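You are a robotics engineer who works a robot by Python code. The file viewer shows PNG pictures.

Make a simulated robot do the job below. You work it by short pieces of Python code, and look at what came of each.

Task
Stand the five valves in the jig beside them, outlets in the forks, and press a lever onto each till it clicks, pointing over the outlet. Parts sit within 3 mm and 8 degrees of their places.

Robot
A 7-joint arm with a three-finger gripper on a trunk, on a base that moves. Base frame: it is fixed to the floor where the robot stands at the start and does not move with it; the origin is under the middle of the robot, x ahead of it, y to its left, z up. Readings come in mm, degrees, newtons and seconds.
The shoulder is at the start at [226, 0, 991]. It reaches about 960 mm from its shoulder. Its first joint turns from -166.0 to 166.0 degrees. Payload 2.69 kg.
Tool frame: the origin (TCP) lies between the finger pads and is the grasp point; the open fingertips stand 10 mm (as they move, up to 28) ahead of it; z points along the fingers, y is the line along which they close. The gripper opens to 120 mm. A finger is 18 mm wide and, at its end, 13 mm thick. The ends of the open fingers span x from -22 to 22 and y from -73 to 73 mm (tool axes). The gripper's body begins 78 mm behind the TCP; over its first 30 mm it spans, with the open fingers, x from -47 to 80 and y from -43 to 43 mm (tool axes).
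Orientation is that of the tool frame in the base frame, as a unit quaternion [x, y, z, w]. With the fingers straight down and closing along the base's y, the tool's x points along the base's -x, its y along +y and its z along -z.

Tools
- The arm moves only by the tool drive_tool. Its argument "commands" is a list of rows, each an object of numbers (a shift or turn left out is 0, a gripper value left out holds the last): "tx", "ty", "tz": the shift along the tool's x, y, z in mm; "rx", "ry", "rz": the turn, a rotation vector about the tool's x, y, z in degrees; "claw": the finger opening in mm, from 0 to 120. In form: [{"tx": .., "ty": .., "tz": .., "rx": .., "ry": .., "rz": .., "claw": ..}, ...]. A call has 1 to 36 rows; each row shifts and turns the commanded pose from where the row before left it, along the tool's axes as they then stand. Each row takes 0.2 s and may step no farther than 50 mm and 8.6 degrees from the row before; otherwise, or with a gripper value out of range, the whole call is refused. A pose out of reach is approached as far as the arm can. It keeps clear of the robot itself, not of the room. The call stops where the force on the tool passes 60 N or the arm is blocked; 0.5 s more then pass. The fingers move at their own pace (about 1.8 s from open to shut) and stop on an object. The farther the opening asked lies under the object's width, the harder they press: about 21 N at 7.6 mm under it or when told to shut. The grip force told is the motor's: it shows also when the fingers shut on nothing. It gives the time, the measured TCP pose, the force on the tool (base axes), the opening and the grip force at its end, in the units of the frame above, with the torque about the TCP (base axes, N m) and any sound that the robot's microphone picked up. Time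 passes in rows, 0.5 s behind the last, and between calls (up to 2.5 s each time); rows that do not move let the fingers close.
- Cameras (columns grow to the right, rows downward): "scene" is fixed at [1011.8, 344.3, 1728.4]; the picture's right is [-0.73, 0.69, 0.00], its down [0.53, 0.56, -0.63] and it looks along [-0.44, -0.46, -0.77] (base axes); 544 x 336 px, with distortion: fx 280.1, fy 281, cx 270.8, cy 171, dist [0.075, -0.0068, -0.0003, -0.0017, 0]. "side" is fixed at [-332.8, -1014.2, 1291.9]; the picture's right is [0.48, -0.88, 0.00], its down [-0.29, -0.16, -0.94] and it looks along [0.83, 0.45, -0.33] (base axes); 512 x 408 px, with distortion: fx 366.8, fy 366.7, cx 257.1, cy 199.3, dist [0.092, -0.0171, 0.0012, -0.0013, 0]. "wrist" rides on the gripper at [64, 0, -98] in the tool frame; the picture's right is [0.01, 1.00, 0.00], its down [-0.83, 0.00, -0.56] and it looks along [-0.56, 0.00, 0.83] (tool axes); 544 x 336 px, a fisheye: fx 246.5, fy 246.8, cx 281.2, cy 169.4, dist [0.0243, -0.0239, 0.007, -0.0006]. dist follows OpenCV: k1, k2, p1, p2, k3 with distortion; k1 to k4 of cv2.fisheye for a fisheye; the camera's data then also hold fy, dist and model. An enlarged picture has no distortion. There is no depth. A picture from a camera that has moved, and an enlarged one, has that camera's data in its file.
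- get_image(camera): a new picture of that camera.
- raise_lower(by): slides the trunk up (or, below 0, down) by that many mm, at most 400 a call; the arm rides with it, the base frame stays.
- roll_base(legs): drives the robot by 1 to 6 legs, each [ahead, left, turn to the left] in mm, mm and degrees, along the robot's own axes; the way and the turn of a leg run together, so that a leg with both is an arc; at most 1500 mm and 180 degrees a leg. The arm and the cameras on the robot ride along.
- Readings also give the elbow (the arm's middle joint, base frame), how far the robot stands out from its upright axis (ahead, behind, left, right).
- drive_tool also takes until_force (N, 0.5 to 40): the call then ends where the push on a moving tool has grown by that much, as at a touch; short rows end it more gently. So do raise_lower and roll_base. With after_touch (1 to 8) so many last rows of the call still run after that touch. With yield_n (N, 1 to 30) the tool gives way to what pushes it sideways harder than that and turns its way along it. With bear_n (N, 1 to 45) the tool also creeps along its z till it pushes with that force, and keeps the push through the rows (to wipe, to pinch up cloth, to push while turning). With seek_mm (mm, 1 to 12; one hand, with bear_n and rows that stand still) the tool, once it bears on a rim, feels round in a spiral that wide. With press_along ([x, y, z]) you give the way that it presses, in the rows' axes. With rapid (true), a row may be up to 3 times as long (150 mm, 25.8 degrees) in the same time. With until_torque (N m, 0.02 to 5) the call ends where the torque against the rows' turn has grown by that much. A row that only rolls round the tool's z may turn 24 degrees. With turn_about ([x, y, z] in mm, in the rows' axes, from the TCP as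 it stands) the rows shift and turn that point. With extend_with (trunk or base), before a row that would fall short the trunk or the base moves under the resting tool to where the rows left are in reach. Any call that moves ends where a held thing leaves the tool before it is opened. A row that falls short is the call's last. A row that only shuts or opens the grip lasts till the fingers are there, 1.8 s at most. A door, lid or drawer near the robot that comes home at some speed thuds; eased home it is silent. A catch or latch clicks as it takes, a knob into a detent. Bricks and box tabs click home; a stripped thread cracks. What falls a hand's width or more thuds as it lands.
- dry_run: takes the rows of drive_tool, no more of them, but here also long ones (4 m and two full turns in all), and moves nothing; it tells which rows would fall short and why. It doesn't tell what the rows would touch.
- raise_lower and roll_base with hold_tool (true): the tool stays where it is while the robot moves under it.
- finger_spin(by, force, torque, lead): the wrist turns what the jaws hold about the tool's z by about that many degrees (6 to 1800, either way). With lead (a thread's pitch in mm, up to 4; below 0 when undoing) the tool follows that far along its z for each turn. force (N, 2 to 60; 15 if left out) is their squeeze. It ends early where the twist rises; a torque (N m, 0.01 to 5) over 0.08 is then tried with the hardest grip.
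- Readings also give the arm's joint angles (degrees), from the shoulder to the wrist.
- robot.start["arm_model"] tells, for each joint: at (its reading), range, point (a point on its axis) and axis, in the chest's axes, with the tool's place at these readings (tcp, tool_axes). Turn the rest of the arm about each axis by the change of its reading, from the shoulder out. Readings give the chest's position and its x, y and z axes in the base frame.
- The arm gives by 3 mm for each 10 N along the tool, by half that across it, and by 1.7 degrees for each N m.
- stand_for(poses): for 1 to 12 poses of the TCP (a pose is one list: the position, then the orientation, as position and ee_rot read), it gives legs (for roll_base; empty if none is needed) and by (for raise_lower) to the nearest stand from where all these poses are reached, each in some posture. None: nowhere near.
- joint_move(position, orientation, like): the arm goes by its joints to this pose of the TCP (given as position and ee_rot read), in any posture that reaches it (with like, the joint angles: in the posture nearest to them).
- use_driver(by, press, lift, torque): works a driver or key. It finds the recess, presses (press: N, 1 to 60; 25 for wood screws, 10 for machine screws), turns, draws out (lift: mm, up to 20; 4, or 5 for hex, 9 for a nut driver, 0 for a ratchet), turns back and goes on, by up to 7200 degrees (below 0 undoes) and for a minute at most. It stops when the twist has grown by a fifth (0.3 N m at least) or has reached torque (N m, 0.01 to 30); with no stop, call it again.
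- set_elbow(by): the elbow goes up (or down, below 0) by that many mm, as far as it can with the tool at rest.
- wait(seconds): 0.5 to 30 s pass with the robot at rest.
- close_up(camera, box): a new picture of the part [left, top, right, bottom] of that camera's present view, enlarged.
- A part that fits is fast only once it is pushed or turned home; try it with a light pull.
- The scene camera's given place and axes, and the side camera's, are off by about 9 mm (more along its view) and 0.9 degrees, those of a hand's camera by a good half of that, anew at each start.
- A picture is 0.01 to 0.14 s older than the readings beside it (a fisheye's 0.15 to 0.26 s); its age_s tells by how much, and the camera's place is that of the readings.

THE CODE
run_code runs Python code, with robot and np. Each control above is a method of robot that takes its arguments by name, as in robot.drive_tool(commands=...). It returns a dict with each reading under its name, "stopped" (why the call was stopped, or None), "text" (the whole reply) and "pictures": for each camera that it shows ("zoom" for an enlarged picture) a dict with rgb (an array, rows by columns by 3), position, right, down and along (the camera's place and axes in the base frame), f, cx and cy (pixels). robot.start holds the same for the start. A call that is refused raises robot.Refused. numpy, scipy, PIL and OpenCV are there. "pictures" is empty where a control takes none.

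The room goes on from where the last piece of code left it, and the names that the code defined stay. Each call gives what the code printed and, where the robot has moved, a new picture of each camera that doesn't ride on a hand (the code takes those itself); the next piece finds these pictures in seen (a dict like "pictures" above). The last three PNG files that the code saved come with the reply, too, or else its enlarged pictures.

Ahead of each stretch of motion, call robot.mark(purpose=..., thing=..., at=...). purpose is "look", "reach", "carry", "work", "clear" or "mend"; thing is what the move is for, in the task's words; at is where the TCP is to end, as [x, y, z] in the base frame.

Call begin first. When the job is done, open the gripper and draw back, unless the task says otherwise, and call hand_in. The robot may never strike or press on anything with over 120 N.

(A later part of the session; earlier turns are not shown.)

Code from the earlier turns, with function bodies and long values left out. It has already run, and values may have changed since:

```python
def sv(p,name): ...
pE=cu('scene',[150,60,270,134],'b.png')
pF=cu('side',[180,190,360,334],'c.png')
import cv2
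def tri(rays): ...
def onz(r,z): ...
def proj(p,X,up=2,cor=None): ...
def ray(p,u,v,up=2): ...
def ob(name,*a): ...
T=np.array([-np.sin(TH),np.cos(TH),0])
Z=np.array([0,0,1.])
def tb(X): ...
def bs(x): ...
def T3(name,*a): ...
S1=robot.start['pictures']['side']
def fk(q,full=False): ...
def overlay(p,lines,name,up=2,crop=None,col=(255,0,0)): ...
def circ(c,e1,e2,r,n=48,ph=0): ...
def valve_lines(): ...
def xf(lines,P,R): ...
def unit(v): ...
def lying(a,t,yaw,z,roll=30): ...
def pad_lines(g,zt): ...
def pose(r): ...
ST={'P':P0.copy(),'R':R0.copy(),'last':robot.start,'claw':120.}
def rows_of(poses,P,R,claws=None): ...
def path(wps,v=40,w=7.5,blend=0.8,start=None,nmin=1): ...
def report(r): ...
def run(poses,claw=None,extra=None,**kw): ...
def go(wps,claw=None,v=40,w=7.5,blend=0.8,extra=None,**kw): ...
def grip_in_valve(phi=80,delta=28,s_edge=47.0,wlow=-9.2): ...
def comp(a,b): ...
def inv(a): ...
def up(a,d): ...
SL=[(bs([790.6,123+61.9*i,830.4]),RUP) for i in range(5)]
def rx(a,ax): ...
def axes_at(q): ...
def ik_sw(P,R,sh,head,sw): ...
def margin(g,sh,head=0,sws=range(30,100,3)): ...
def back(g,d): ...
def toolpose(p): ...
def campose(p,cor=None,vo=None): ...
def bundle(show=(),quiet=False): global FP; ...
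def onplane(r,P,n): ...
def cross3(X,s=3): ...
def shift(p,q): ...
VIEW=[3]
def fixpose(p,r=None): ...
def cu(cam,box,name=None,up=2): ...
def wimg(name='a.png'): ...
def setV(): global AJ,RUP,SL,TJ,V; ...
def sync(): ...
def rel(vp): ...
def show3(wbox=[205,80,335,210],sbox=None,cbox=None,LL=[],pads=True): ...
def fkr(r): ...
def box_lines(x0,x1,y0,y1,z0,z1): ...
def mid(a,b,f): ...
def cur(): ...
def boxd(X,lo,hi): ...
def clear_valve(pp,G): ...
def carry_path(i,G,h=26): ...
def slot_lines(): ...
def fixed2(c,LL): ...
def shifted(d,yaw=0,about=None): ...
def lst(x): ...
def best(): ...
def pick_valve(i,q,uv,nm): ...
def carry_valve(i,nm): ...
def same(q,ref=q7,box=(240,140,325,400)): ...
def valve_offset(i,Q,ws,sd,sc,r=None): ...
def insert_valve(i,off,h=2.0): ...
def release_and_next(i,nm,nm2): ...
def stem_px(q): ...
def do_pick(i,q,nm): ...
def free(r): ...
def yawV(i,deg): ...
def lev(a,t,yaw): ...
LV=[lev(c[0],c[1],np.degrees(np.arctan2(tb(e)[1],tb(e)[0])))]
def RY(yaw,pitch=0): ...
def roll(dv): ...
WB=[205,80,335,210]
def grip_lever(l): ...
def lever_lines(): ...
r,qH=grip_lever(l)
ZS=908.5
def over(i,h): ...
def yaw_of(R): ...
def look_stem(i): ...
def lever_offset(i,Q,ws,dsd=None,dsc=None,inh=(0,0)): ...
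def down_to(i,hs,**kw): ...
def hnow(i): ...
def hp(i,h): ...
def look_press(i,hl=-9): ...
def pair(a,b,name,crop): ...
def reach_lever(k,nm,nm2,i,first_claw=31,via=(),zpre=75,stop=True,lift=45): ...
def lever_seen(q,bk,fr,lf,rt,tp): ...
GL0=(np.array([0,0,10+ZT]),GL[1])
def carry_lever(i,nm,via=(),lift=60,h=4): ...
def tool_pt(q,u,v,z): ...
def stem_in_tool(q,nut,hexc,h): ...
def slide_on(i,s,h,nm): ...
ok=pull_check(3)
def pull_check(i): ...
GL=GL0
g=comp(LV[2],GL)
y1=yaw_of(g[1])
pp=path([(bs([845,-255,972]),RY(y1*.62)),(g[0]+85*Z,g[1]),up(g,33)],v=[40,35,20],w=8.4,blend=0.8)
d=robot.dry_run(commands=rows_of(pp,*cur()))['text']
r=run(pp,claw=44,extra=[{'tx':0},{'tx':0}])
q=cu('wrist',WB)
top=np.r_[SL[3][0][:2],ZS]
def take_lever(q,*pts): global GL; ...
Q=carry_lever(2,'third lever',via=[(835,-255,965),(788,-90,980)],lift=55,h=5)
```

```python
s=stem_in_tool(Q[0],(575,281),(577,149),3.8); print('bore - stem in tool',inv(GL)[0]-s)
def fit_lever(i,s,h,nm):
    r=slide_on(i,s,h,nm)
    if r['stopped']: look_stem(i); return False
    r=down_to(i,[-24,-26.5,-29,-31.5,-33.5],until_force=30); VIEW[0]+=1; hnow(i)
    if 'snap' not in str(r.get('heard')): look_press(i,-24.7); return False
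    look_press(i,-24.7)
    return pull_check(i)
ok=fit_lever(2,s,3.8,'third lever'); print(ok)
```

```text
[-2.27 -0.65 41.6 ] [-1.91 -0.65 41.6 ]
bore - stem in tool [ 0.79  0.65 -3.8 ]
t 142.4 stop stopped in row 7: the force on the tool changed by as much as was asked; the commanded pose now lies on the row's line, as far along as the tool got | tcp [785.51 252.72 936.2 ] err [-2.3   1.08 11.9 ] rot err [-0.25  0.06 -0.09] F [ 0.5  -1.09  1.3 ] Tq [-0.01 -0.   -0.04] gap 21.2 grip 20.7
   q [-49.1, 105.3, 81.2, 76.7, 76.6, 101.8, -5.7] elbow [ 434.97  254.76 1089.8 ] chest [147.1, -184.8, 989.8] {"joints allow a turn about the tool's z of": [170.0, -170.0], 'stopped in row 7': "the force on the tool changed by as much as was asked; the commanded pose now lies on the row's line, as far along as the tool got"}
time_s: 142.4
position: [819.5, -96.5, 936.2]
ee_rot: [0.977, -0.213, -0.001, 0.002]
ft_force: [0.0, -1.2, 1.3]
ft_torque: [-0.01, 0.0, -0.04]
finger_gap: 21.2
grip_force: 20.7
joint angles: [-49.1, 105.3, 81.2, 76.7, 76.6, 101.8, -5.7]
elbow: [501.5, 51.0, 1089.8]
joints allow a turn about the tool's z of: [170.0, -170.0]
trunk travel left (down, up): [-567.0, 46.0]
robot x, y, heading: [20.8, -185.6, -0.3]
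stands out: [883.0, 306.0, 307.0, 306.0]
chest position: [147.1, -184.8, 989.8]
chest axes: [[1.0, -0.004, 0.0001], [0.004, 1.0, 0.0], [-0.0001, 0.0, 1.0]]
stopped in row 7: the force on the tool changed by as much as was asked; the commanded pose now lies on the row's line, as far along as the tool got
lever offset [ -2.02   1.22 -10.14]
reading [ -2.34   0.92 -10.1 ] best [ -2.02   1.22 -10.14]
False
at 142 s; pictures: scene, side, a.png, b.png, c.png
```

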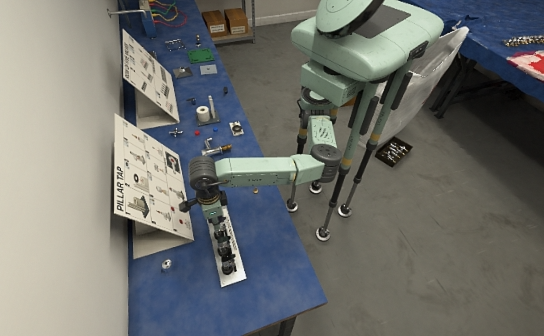

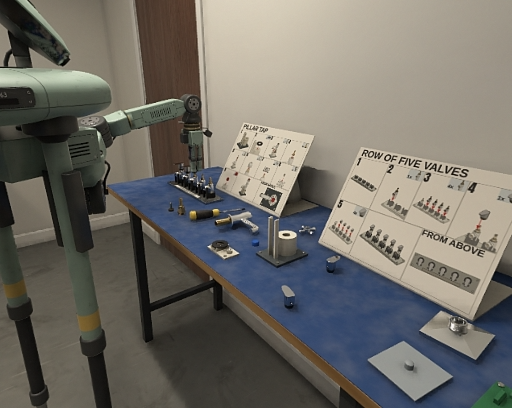

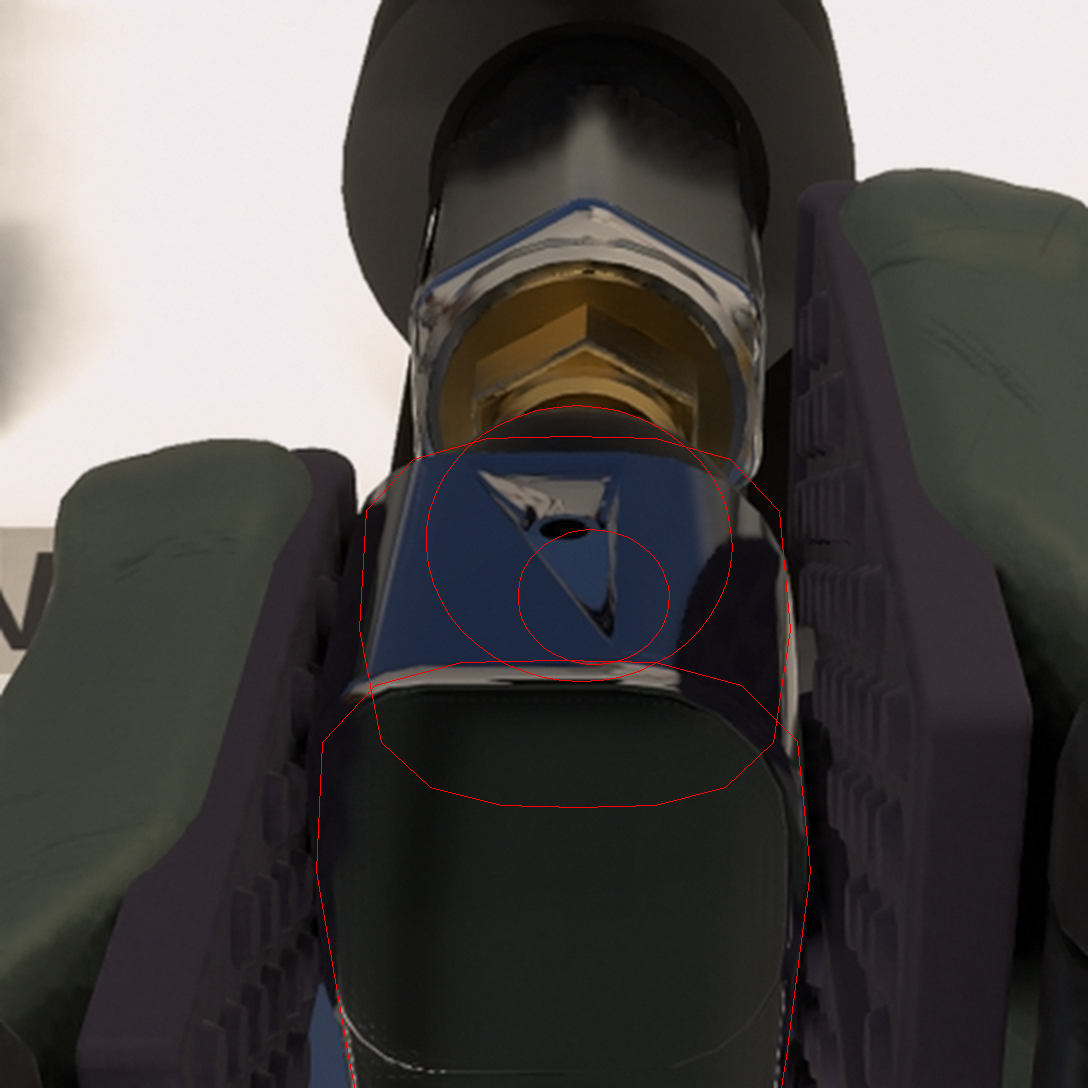

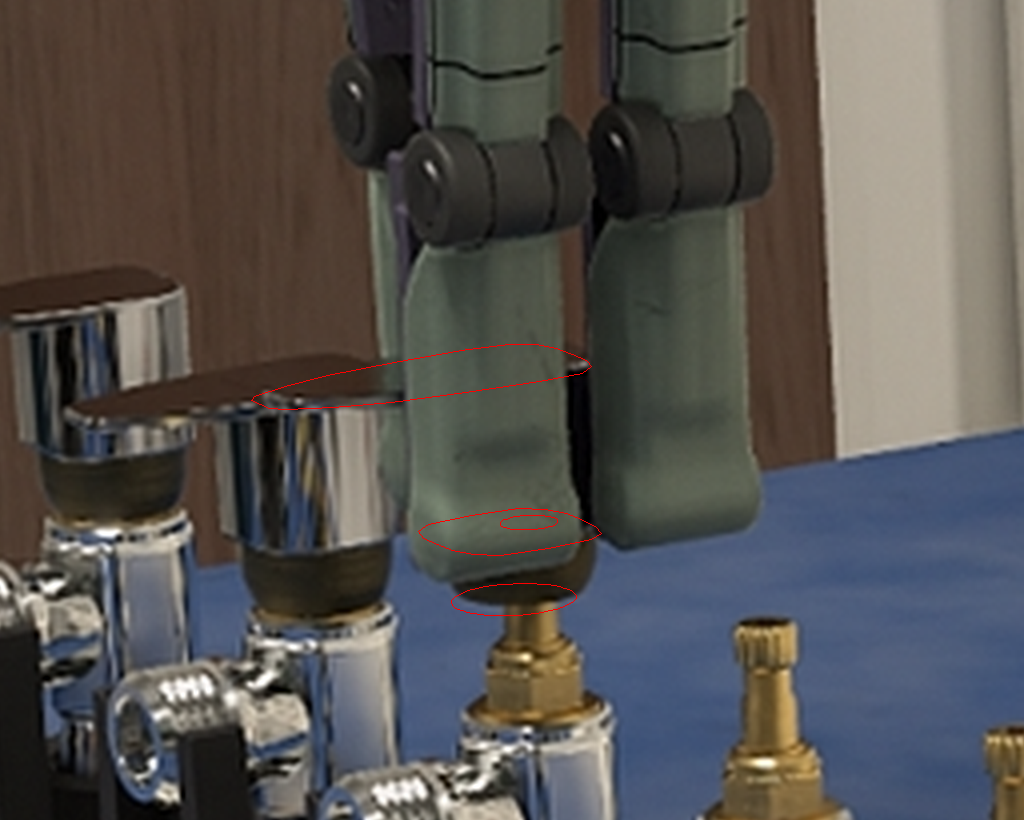

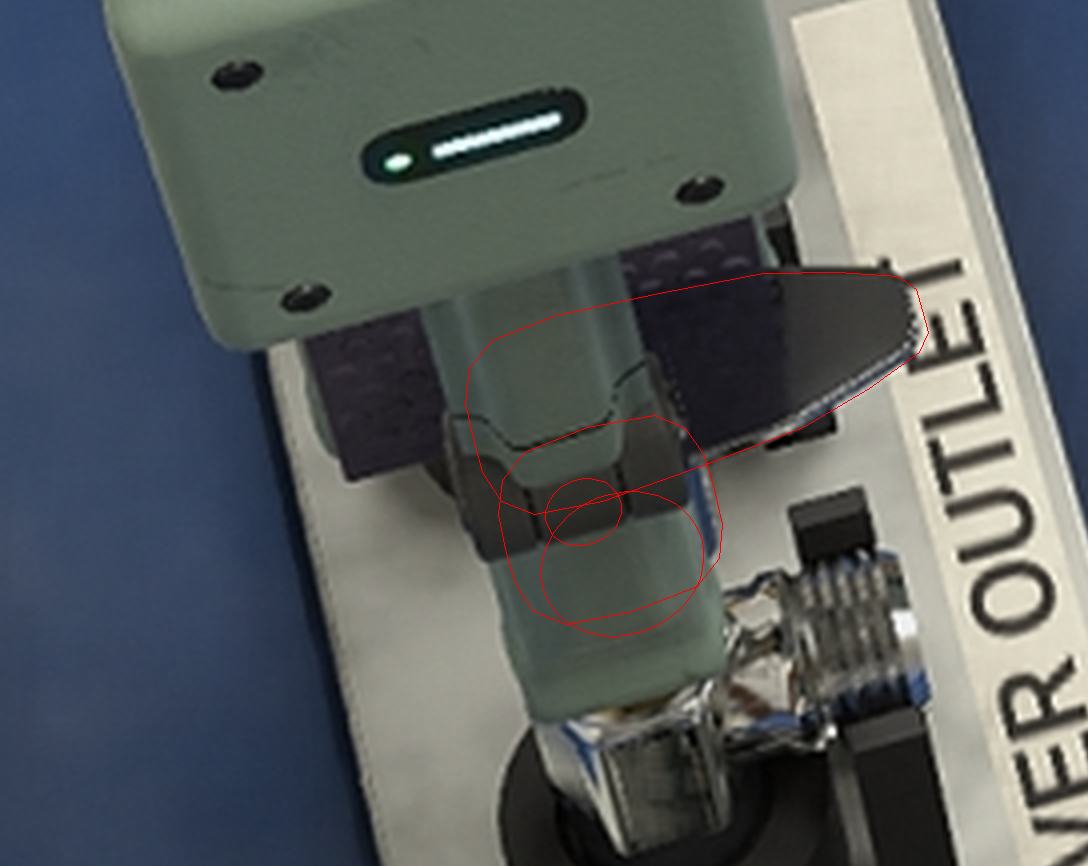

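```python
s=stem_in_tool(Q[0],(586,339),(588,198),-9.0); e=inv(GL)[0]-s; print('bore - stem in tool',e)
ST['R']=over(2,0)[1]; ST['P']=over(2,-9.5)[0]+ST['R']@np.r_[e[0]-0.1,e[1],0]
r=down_to(2,[-7.5,-7.8,-9,-11,-15,-19,-22],until_force=6); VIEW[0]+=1; hnow(2)
def press_lever(i):
    r=down_to(i,[-24,-26.5,-29,-31.5,-33.5],until_force=30); VIEW[0]+=1; hnow(i)
    look_press(i,-24.7)
    return 'snap' in str(r.get('heard')) and pull_check(i)
if r['stopped']: Q=look_stem(2)
else: print(press_lever(2))
```

```text
[-0.5   0.27 28.8 ] [-0.27  0.28 28.8 ]
bore - stem in tool [-0.94 -0.27  9.  ]
t 144.2 stop None | tcp [788.34 253.02 924.  ] err [ 0.53  1.39 -0.3 ] rot err [-0.25  0.06  0.02] F [-0.14 -0.17 -0.6 ] Tq [-0.03  0.03 -0.02] gap 21.2 grip 20.5
   q [-49.2, 104.5, 81.9, 77.4, 77.2, 100.9, -6.1] elbow [ 433.03  256.61 1087.6 ] chest [147.2, -184.7, 989.9] {"joints allow a turn about the tool's z of": [180.0, -170.0]}
lever offset [ -0.09   1.49 -21.97]
t 145.4 stop None | tcp [787.51 252.42 921.6 ] err [-0.29  0.79  8.8 ] rot err [ 0.07 -0.34 -0.09] F [-0.14  1.03 16.2 ] Tq [ 0.1  -0.02  0.03] gap 21.2 grip 20.4
   q [-49.5, 104.2, 82.1, 78.0, 77.6, 100.3, -6.3] elbow [ 434.74  258.39 1085.1 ] chest [145.8, -186.3, 989.9] {"joints allow a turn about the tool's z of": [180.0, -170.0], 'heard': 'snap'}
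lever offset [ -0.53   0.79 -24.87]
t 146.2 stop None | tcp [787.75 252.64 924.  ] err [-0.06  1.   -0.3 ] rot err [-0.25  0.06 -0.09] F [-0.1  -0.27 -1.  ] Tq [-0.02  0.   -0.03] gap 21.2 grip 21.1
   q [-49.3, 104.4, 82.0, 77.5, 77.2, 100.7, -6.0] elbow [ 434.09  256.44 1084.8 ] chest [148.2, -185.0, 990.8] {"joints allow a turn about the tool's z of": [180.0, -170.0]}
outlet moved [ 0 -2] 0.9378821849822998
t 146.7 stop None | tcp [787.52 251.21 920.9 ] err [-0.29 -0.42  0.9 ] rot err [-0.11 -0.02 -0.09] F [ 0.51 -0.87  3.1 ] Tq [-0.02  0.01  0.  ] gap 21.2 grip 20.6
   q [-49.3, 104.2, 82.1, 77.7, 77.3, 100.5, -6.1] elbow [ 431.71  259.97 1082.8 ] chest [148.0, -185.0, 991.1] {"joints allow a turn about the tool's z of": [180.0, -170.0]}
False
at 147 s; pictures: scene, side, b.png, c.png, d.png
```

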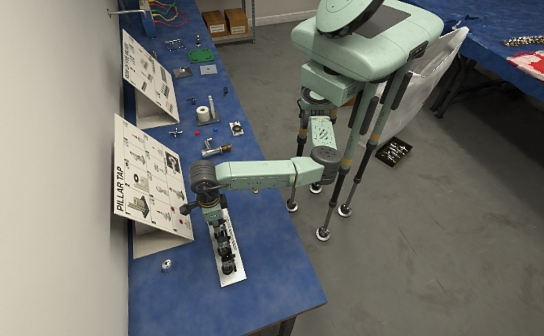

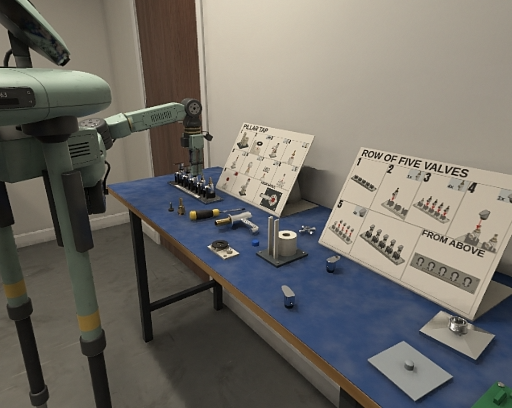

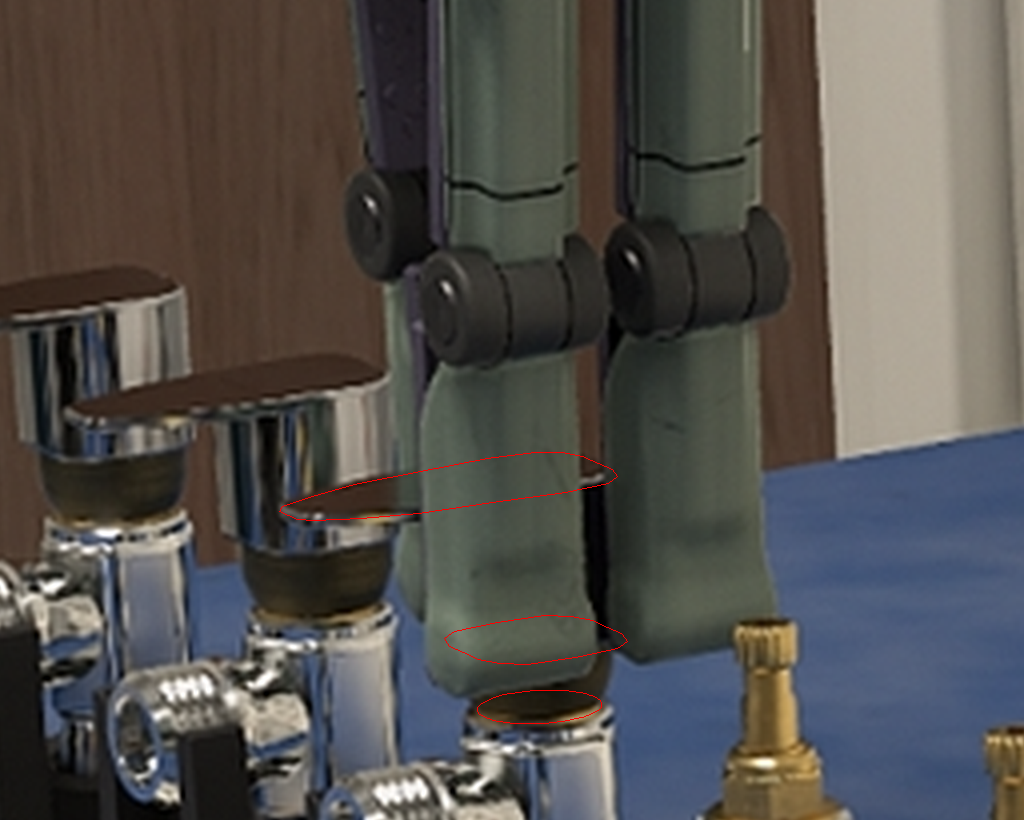

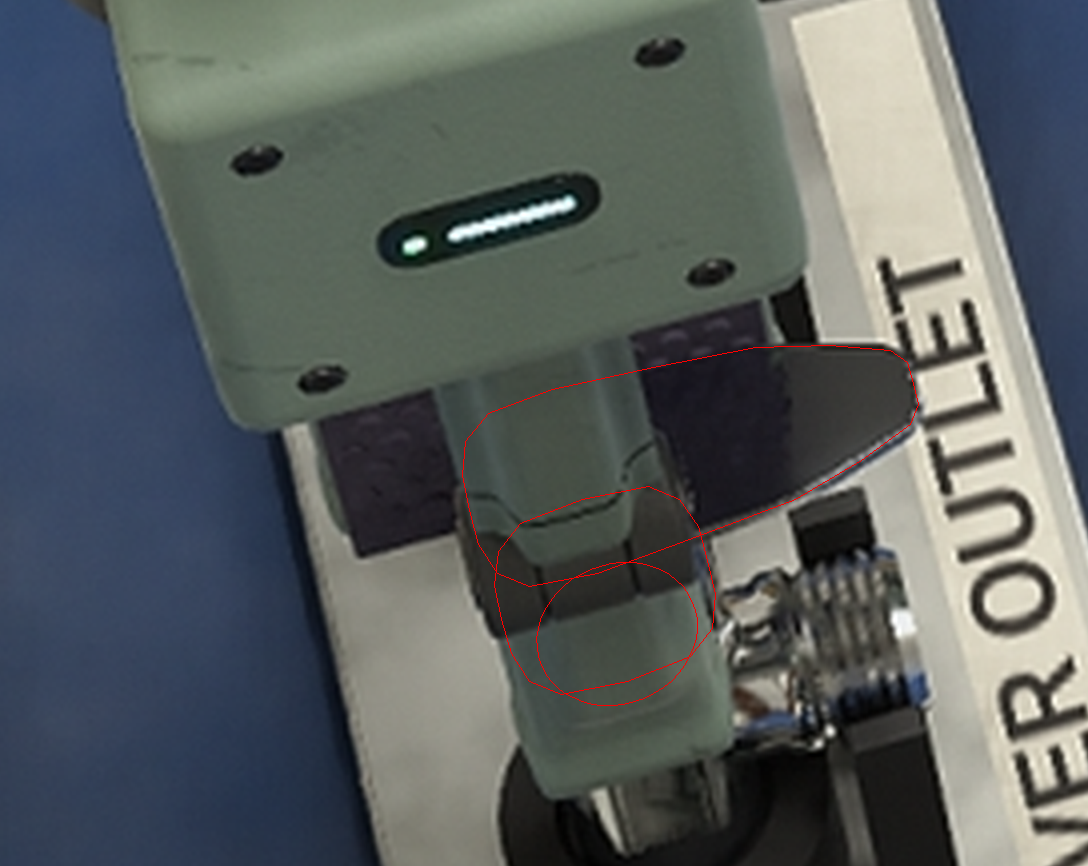

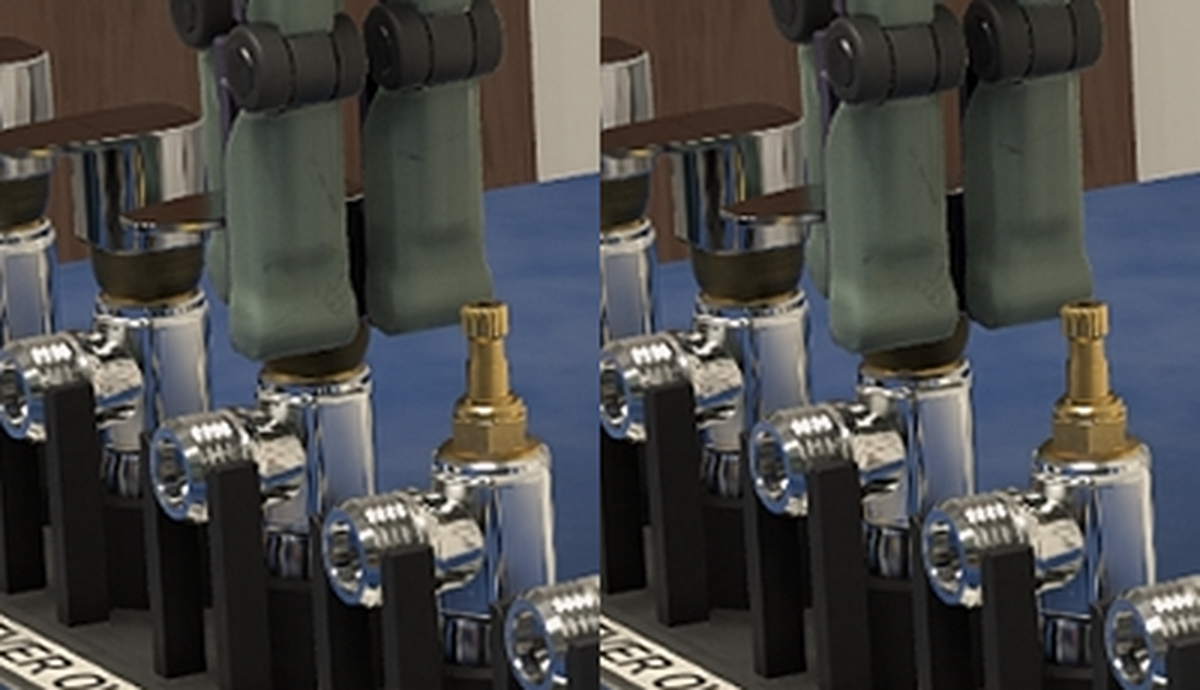

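```python
p1=T3('post',(pE,538,323),(pF,550,173)); p2=T3('post',(pE,547,350),(pF,516,157)); ZP=max(p1[2],p2[2])
robot.mark(purpose='clear',thing='third lever',at=lst(cur()[0]+45*Z))
r=run([],extra=[{'claw':31}]); GL=GL0
q=reach_lever(3,'third lever','fourth lever',2,via=[(765,-420,max(975,ZP+45))],zpre=90)
```

```text
post [ 675.66 -401.64  935.92] [0.0, 0.0]
post [ 675.68 -377.64  935.81] [0.0, 0.0]
t 147.5 stop None | tcp [787.96 252.41 920.2 ] err [0.15 0.77 0.2 ] rot err [-0.11 -0.02 -0.09] F [-0.01 -0.22  0.8 ] Tq [0.01 0.   0.01] gap 31.3 grip 0.1
   q [-49.4, 104.2, 82.1, 77.8, 77.4, 100.4, -6.1] elbow [ 431.57  259.8  1080.6 ] chest [148.2, -184.9, 990.9] {'mean force': [0.05, 0.13, 1.09], "joints allow a turn about the tool's z of": [180.0, -170.0]}
28 every row is in reach
t 153.6 stop None | tcp [ 751.26 -523.59  891.9 ] err [ 1.23 -0.32  1.3 ] rot err [-0.28  0.16  0.09] F [-0.06  0.85 -0.1 ] Tq [ 0.02 -0.01 -0.02] gap 44.1 grip 0.1
   q [38.1, 101.0, 84.9, 61.9, 82.4, 99.4, 98.4] elbow [ 637.13 -185.88 1061.9 ] chest [148.2, -185.0, 991.0] {'mean force': [-0.22, -0.21, 0.11], "joints allow a turn about the tool's z of": [70.0, -270.0]}
at 154 s; pictures: scene, side, a.png, b.png, c.png
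```

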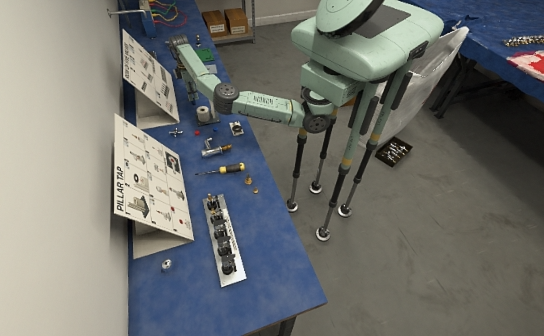

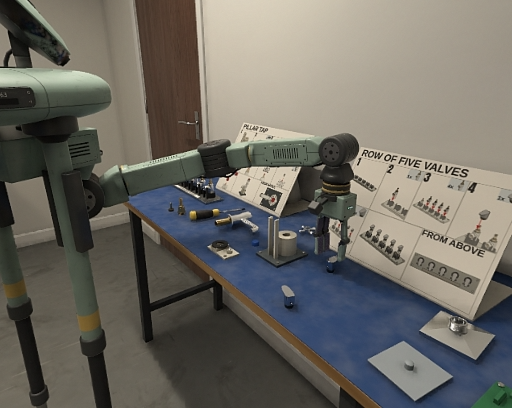

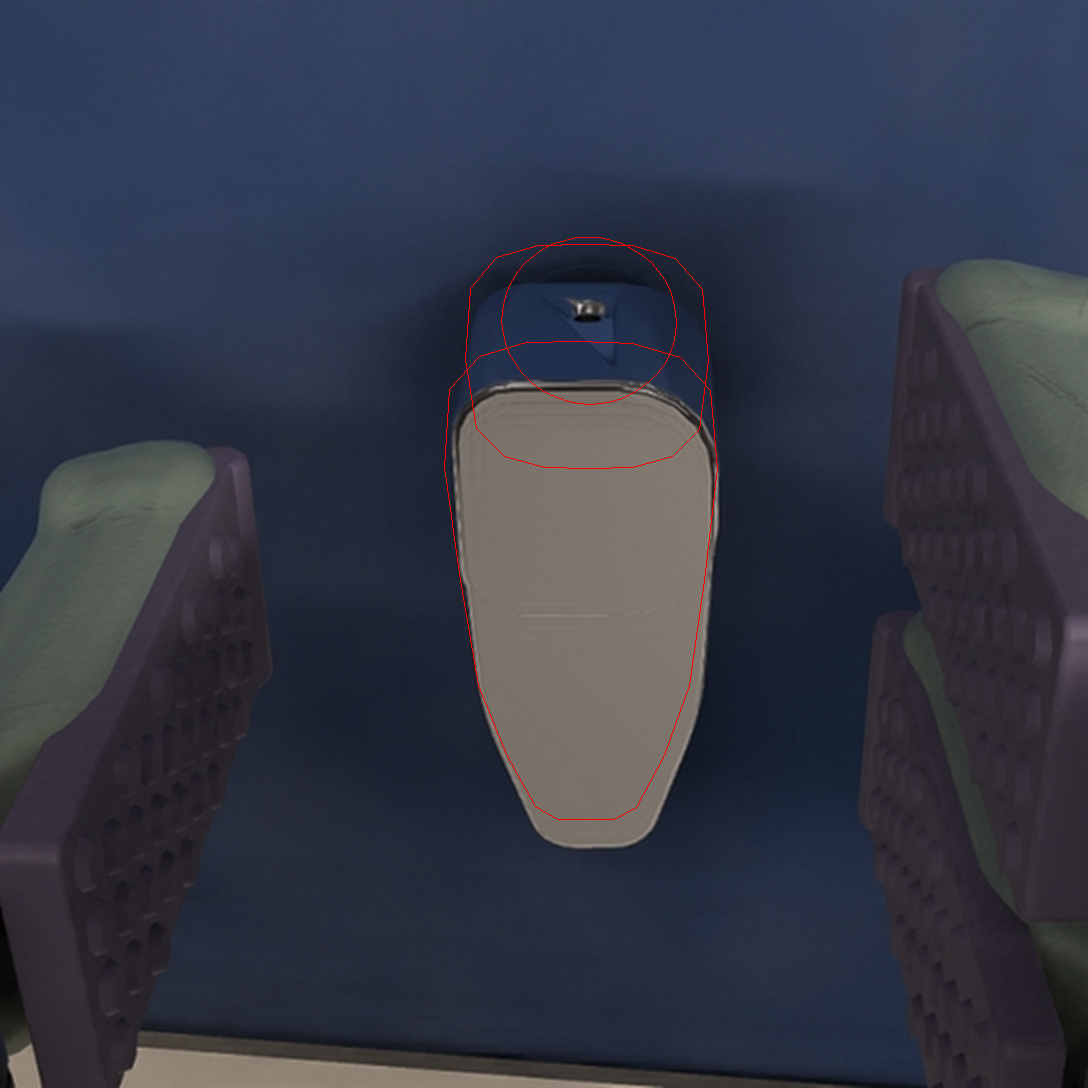

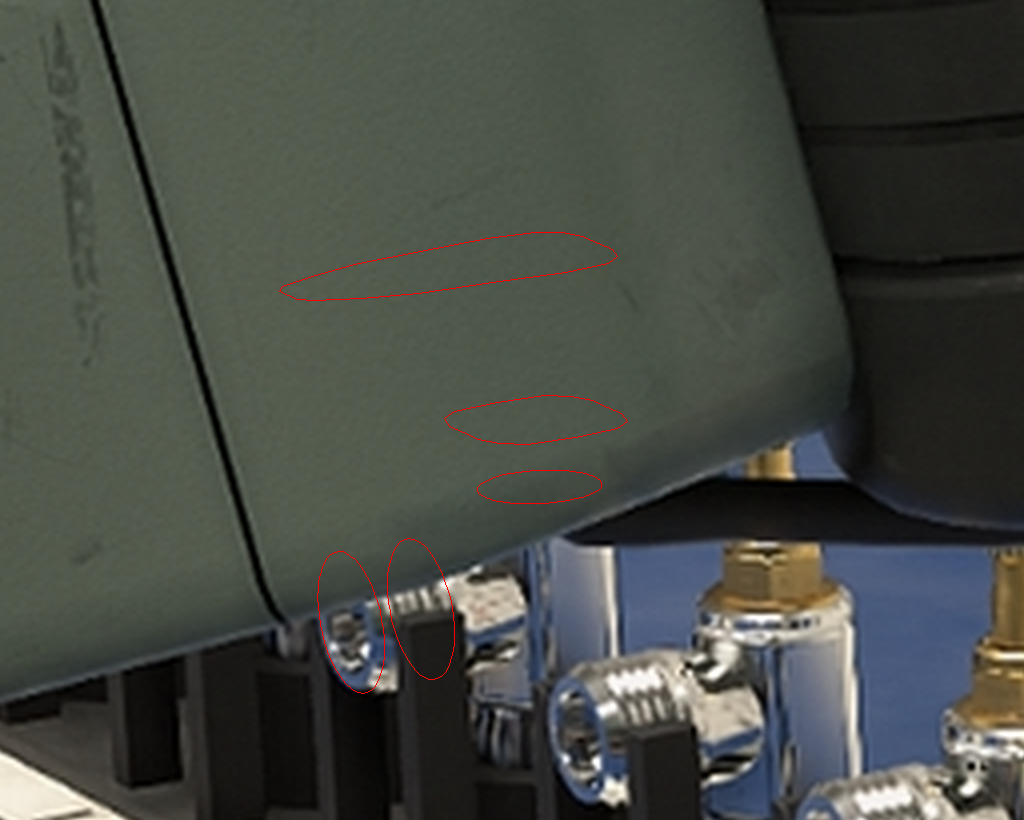

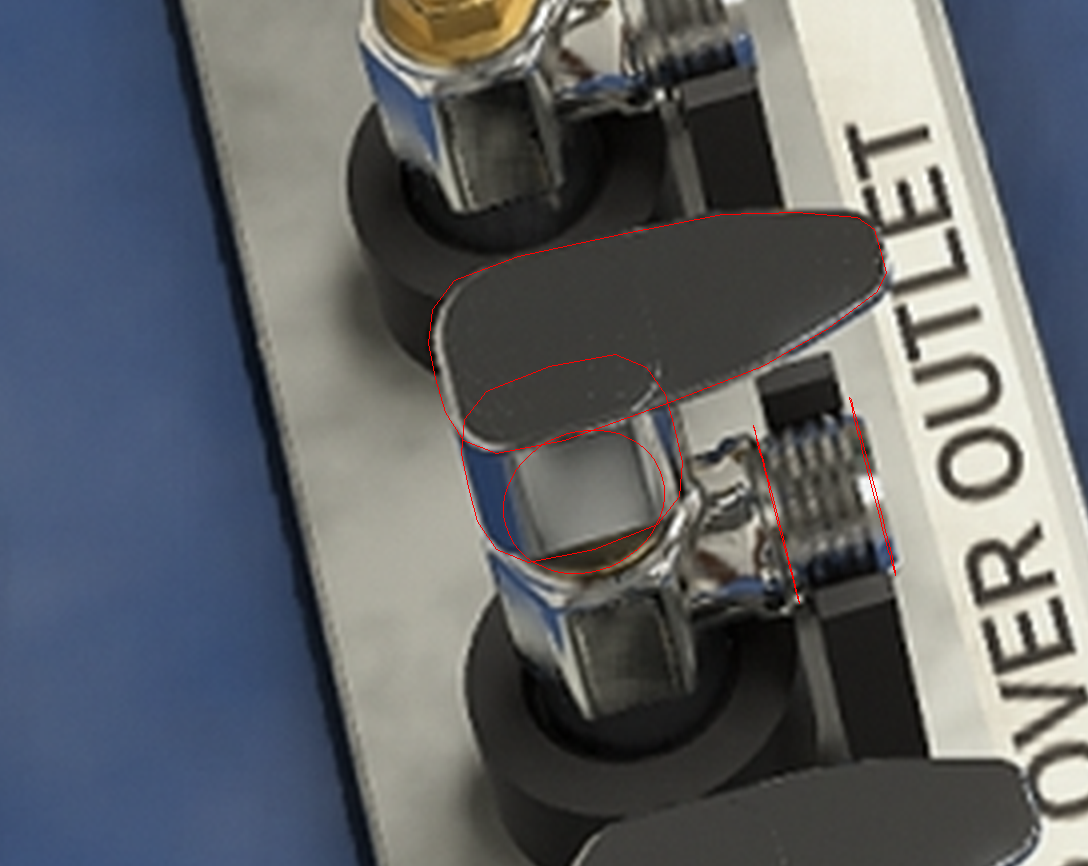

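```python
take_lever(q,(585,380),(589,616),(452,473),(720,471),(595,849))
Q=carry_lever(1,'fourth lever',via=[(765,-425,985)],lift=65,h=5)
```

```text
dz by size 0.5849858817153728 by readings 0.6420567136556201
len 20.53089980481401 width 20.93804490829902 tip 33.9257530544082 centre [ 752.68 -522.64  851.41] yaw 5.269210509930321
t 155.8 stop None | tcp [ 752.43 -522.29  857.7 ] err [-0.25  0.35  0.1 ] rot err [0.22 0.06 0.17] F [-0.78  0.74 -0.1 ] Tq [-0.03  0.01  0.  ] gap 21.0 grip 20.7
   q [37.4, 98.7, 86.5, 63.8, 83.8, 97.1, 97.1] elbow [ 637.71 -179.69 1045.8 ] chest [148.1, -184.9, 991.0] {'mean force': [0.04, 0.11, 0.25], "joints allow a turn about the tool's z of": [70.0, -270.0]}
in hand [1 3] 0.950539231300354
28 every row is in reach
t 161.9 stop None | tcp [784.69 191.21 950.9 ] err [-2.06  1.58 -0.4 ] rot err [-0.11 -0.02  0.02] F [ 0.08 -0.18 -0.4 ] Tq [ 0.   -0.01  0.03] gap 21.0 grip 21.1
   q [-48.2, 107.7, 79.7, 84.0, 72.9, 101.6, -14.9] elbow [ 437.58  250.01 1104.7 ] chest [148.2, -185.0, 991.0] {'mean force': [0.38, -0.02, -0.36], "joints allow a turn about the tool's z of": [190.0, -160.0]}
reading [-2.04  1.51  4.6 ] best [-1.55  1.63  5.94]
at 162 s; pictures: scene, side, a.png, b.png, c.png
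```

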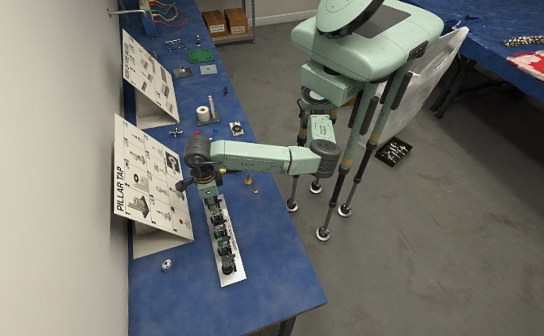

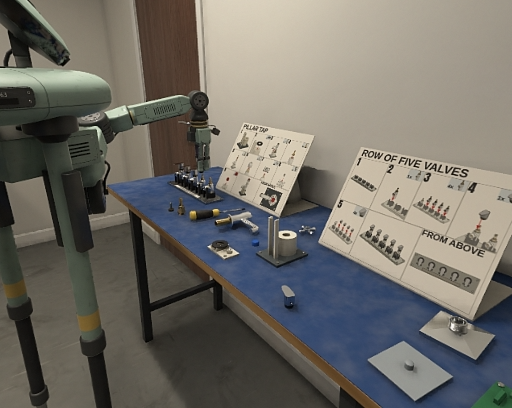

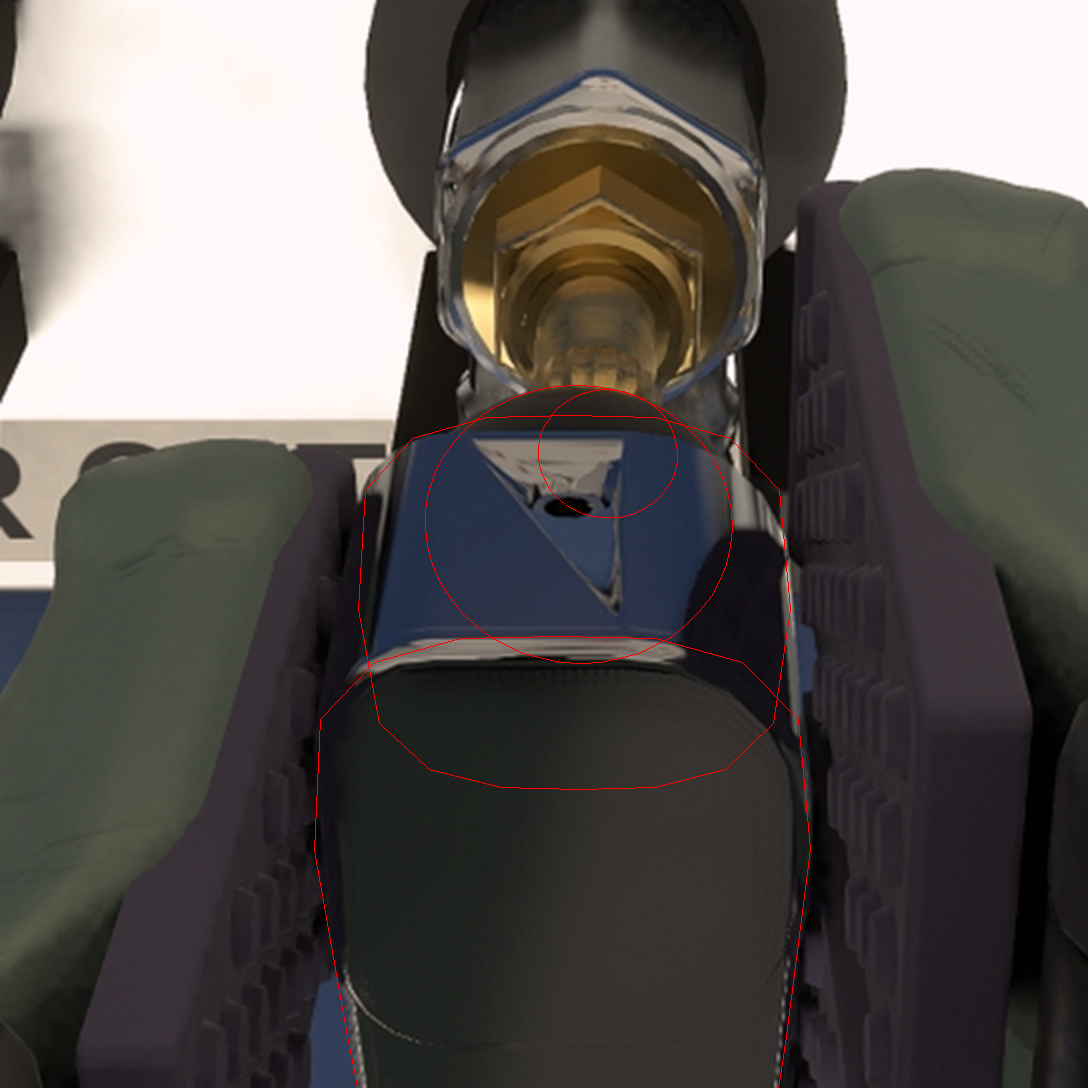

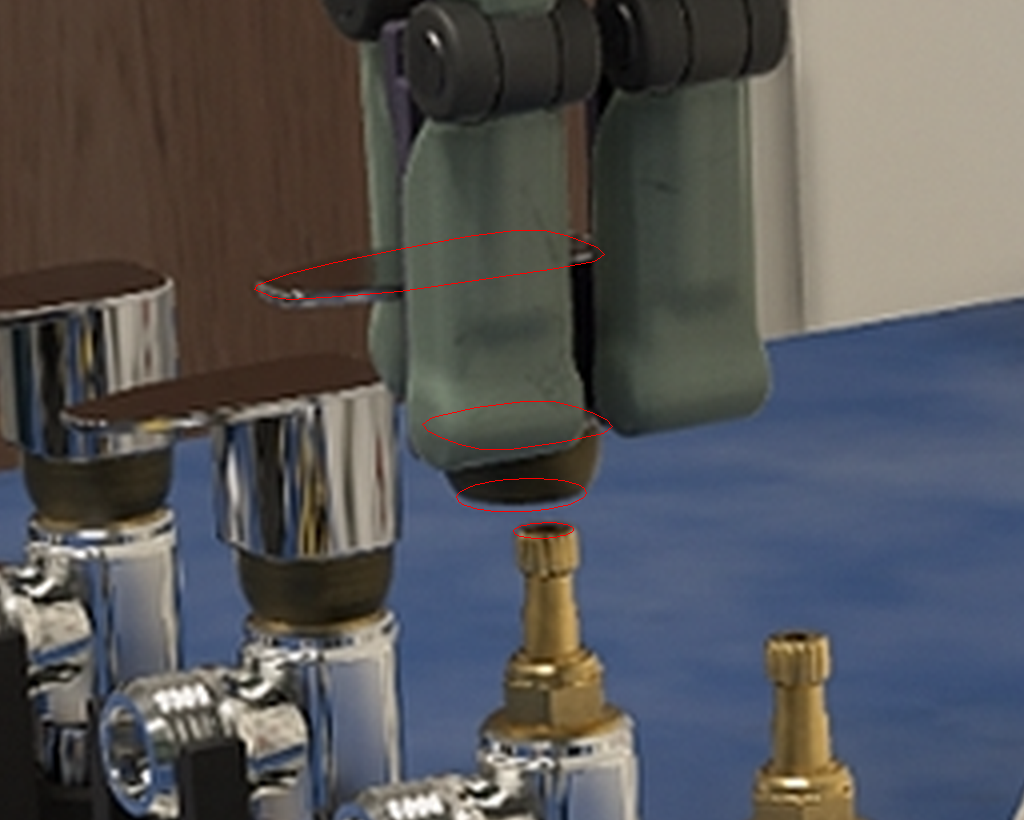

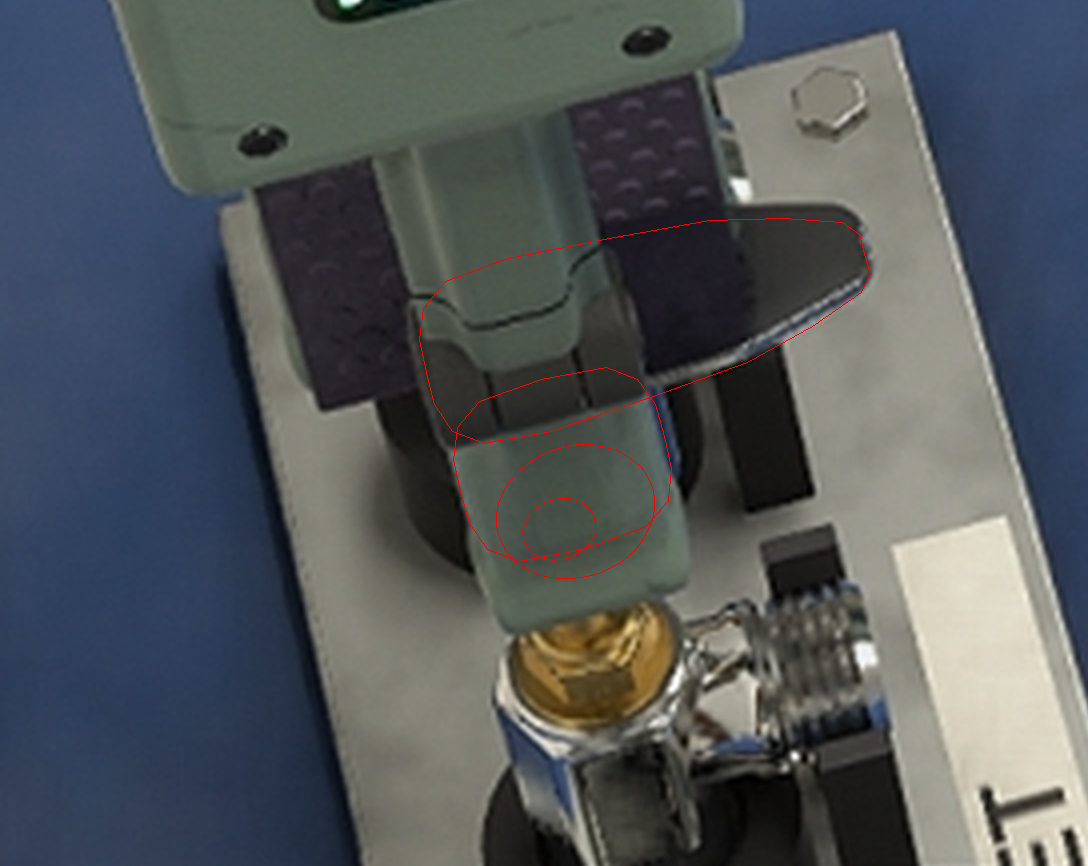

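```python
s=stem_in_tool(Q[0],(600,196),(601,68),5.2); e=inv(GL)[0]-s; print('bore - stem in tool',e)
robot.mark(purpose='work',thing='fourth lever',at=lst(over(1,-24.7)[0]))
ST['P']=over(1,5.2)[0]+ST['R']@np.r_[e[:2],0]
r=down_to(1,[3.5,0,-3.5,-5.5,-6],until_force=6); VIEW[0]+=1
Q=look_stem(1)
```

```text
[ 2.29  0.82 43.  ] [ 2.48  0.8  43.  ]
bore - stem in tool [-2.6  -0.82 -5.2 ]
t 163.2 stop None | tcp [788.32 191.44 940.6 ] err [1.57 1.81 0.3 ] rot err [-0.25  0.06  0.02] F [-0.65  0.47 -0.9 ] Tq [-0.02 -0.01  0.01] gap 21.0 grip 20.8
   q [-48.1, 106.9, 80.6, 84.6, 73.6, 100.6, -15.3] elbow [ 437.68  247.86 1099.6 ] chest [148.2, -184.9, 991.0] {"joints allow a turn about the tool's z of": [190.0, -160.0]}
reading [ 1.53  1.65 -5.7 ] best [ 1.29  1.6  -5.35]
at 163 s; pictures: scene, side, a.png, b.png, c.png
```

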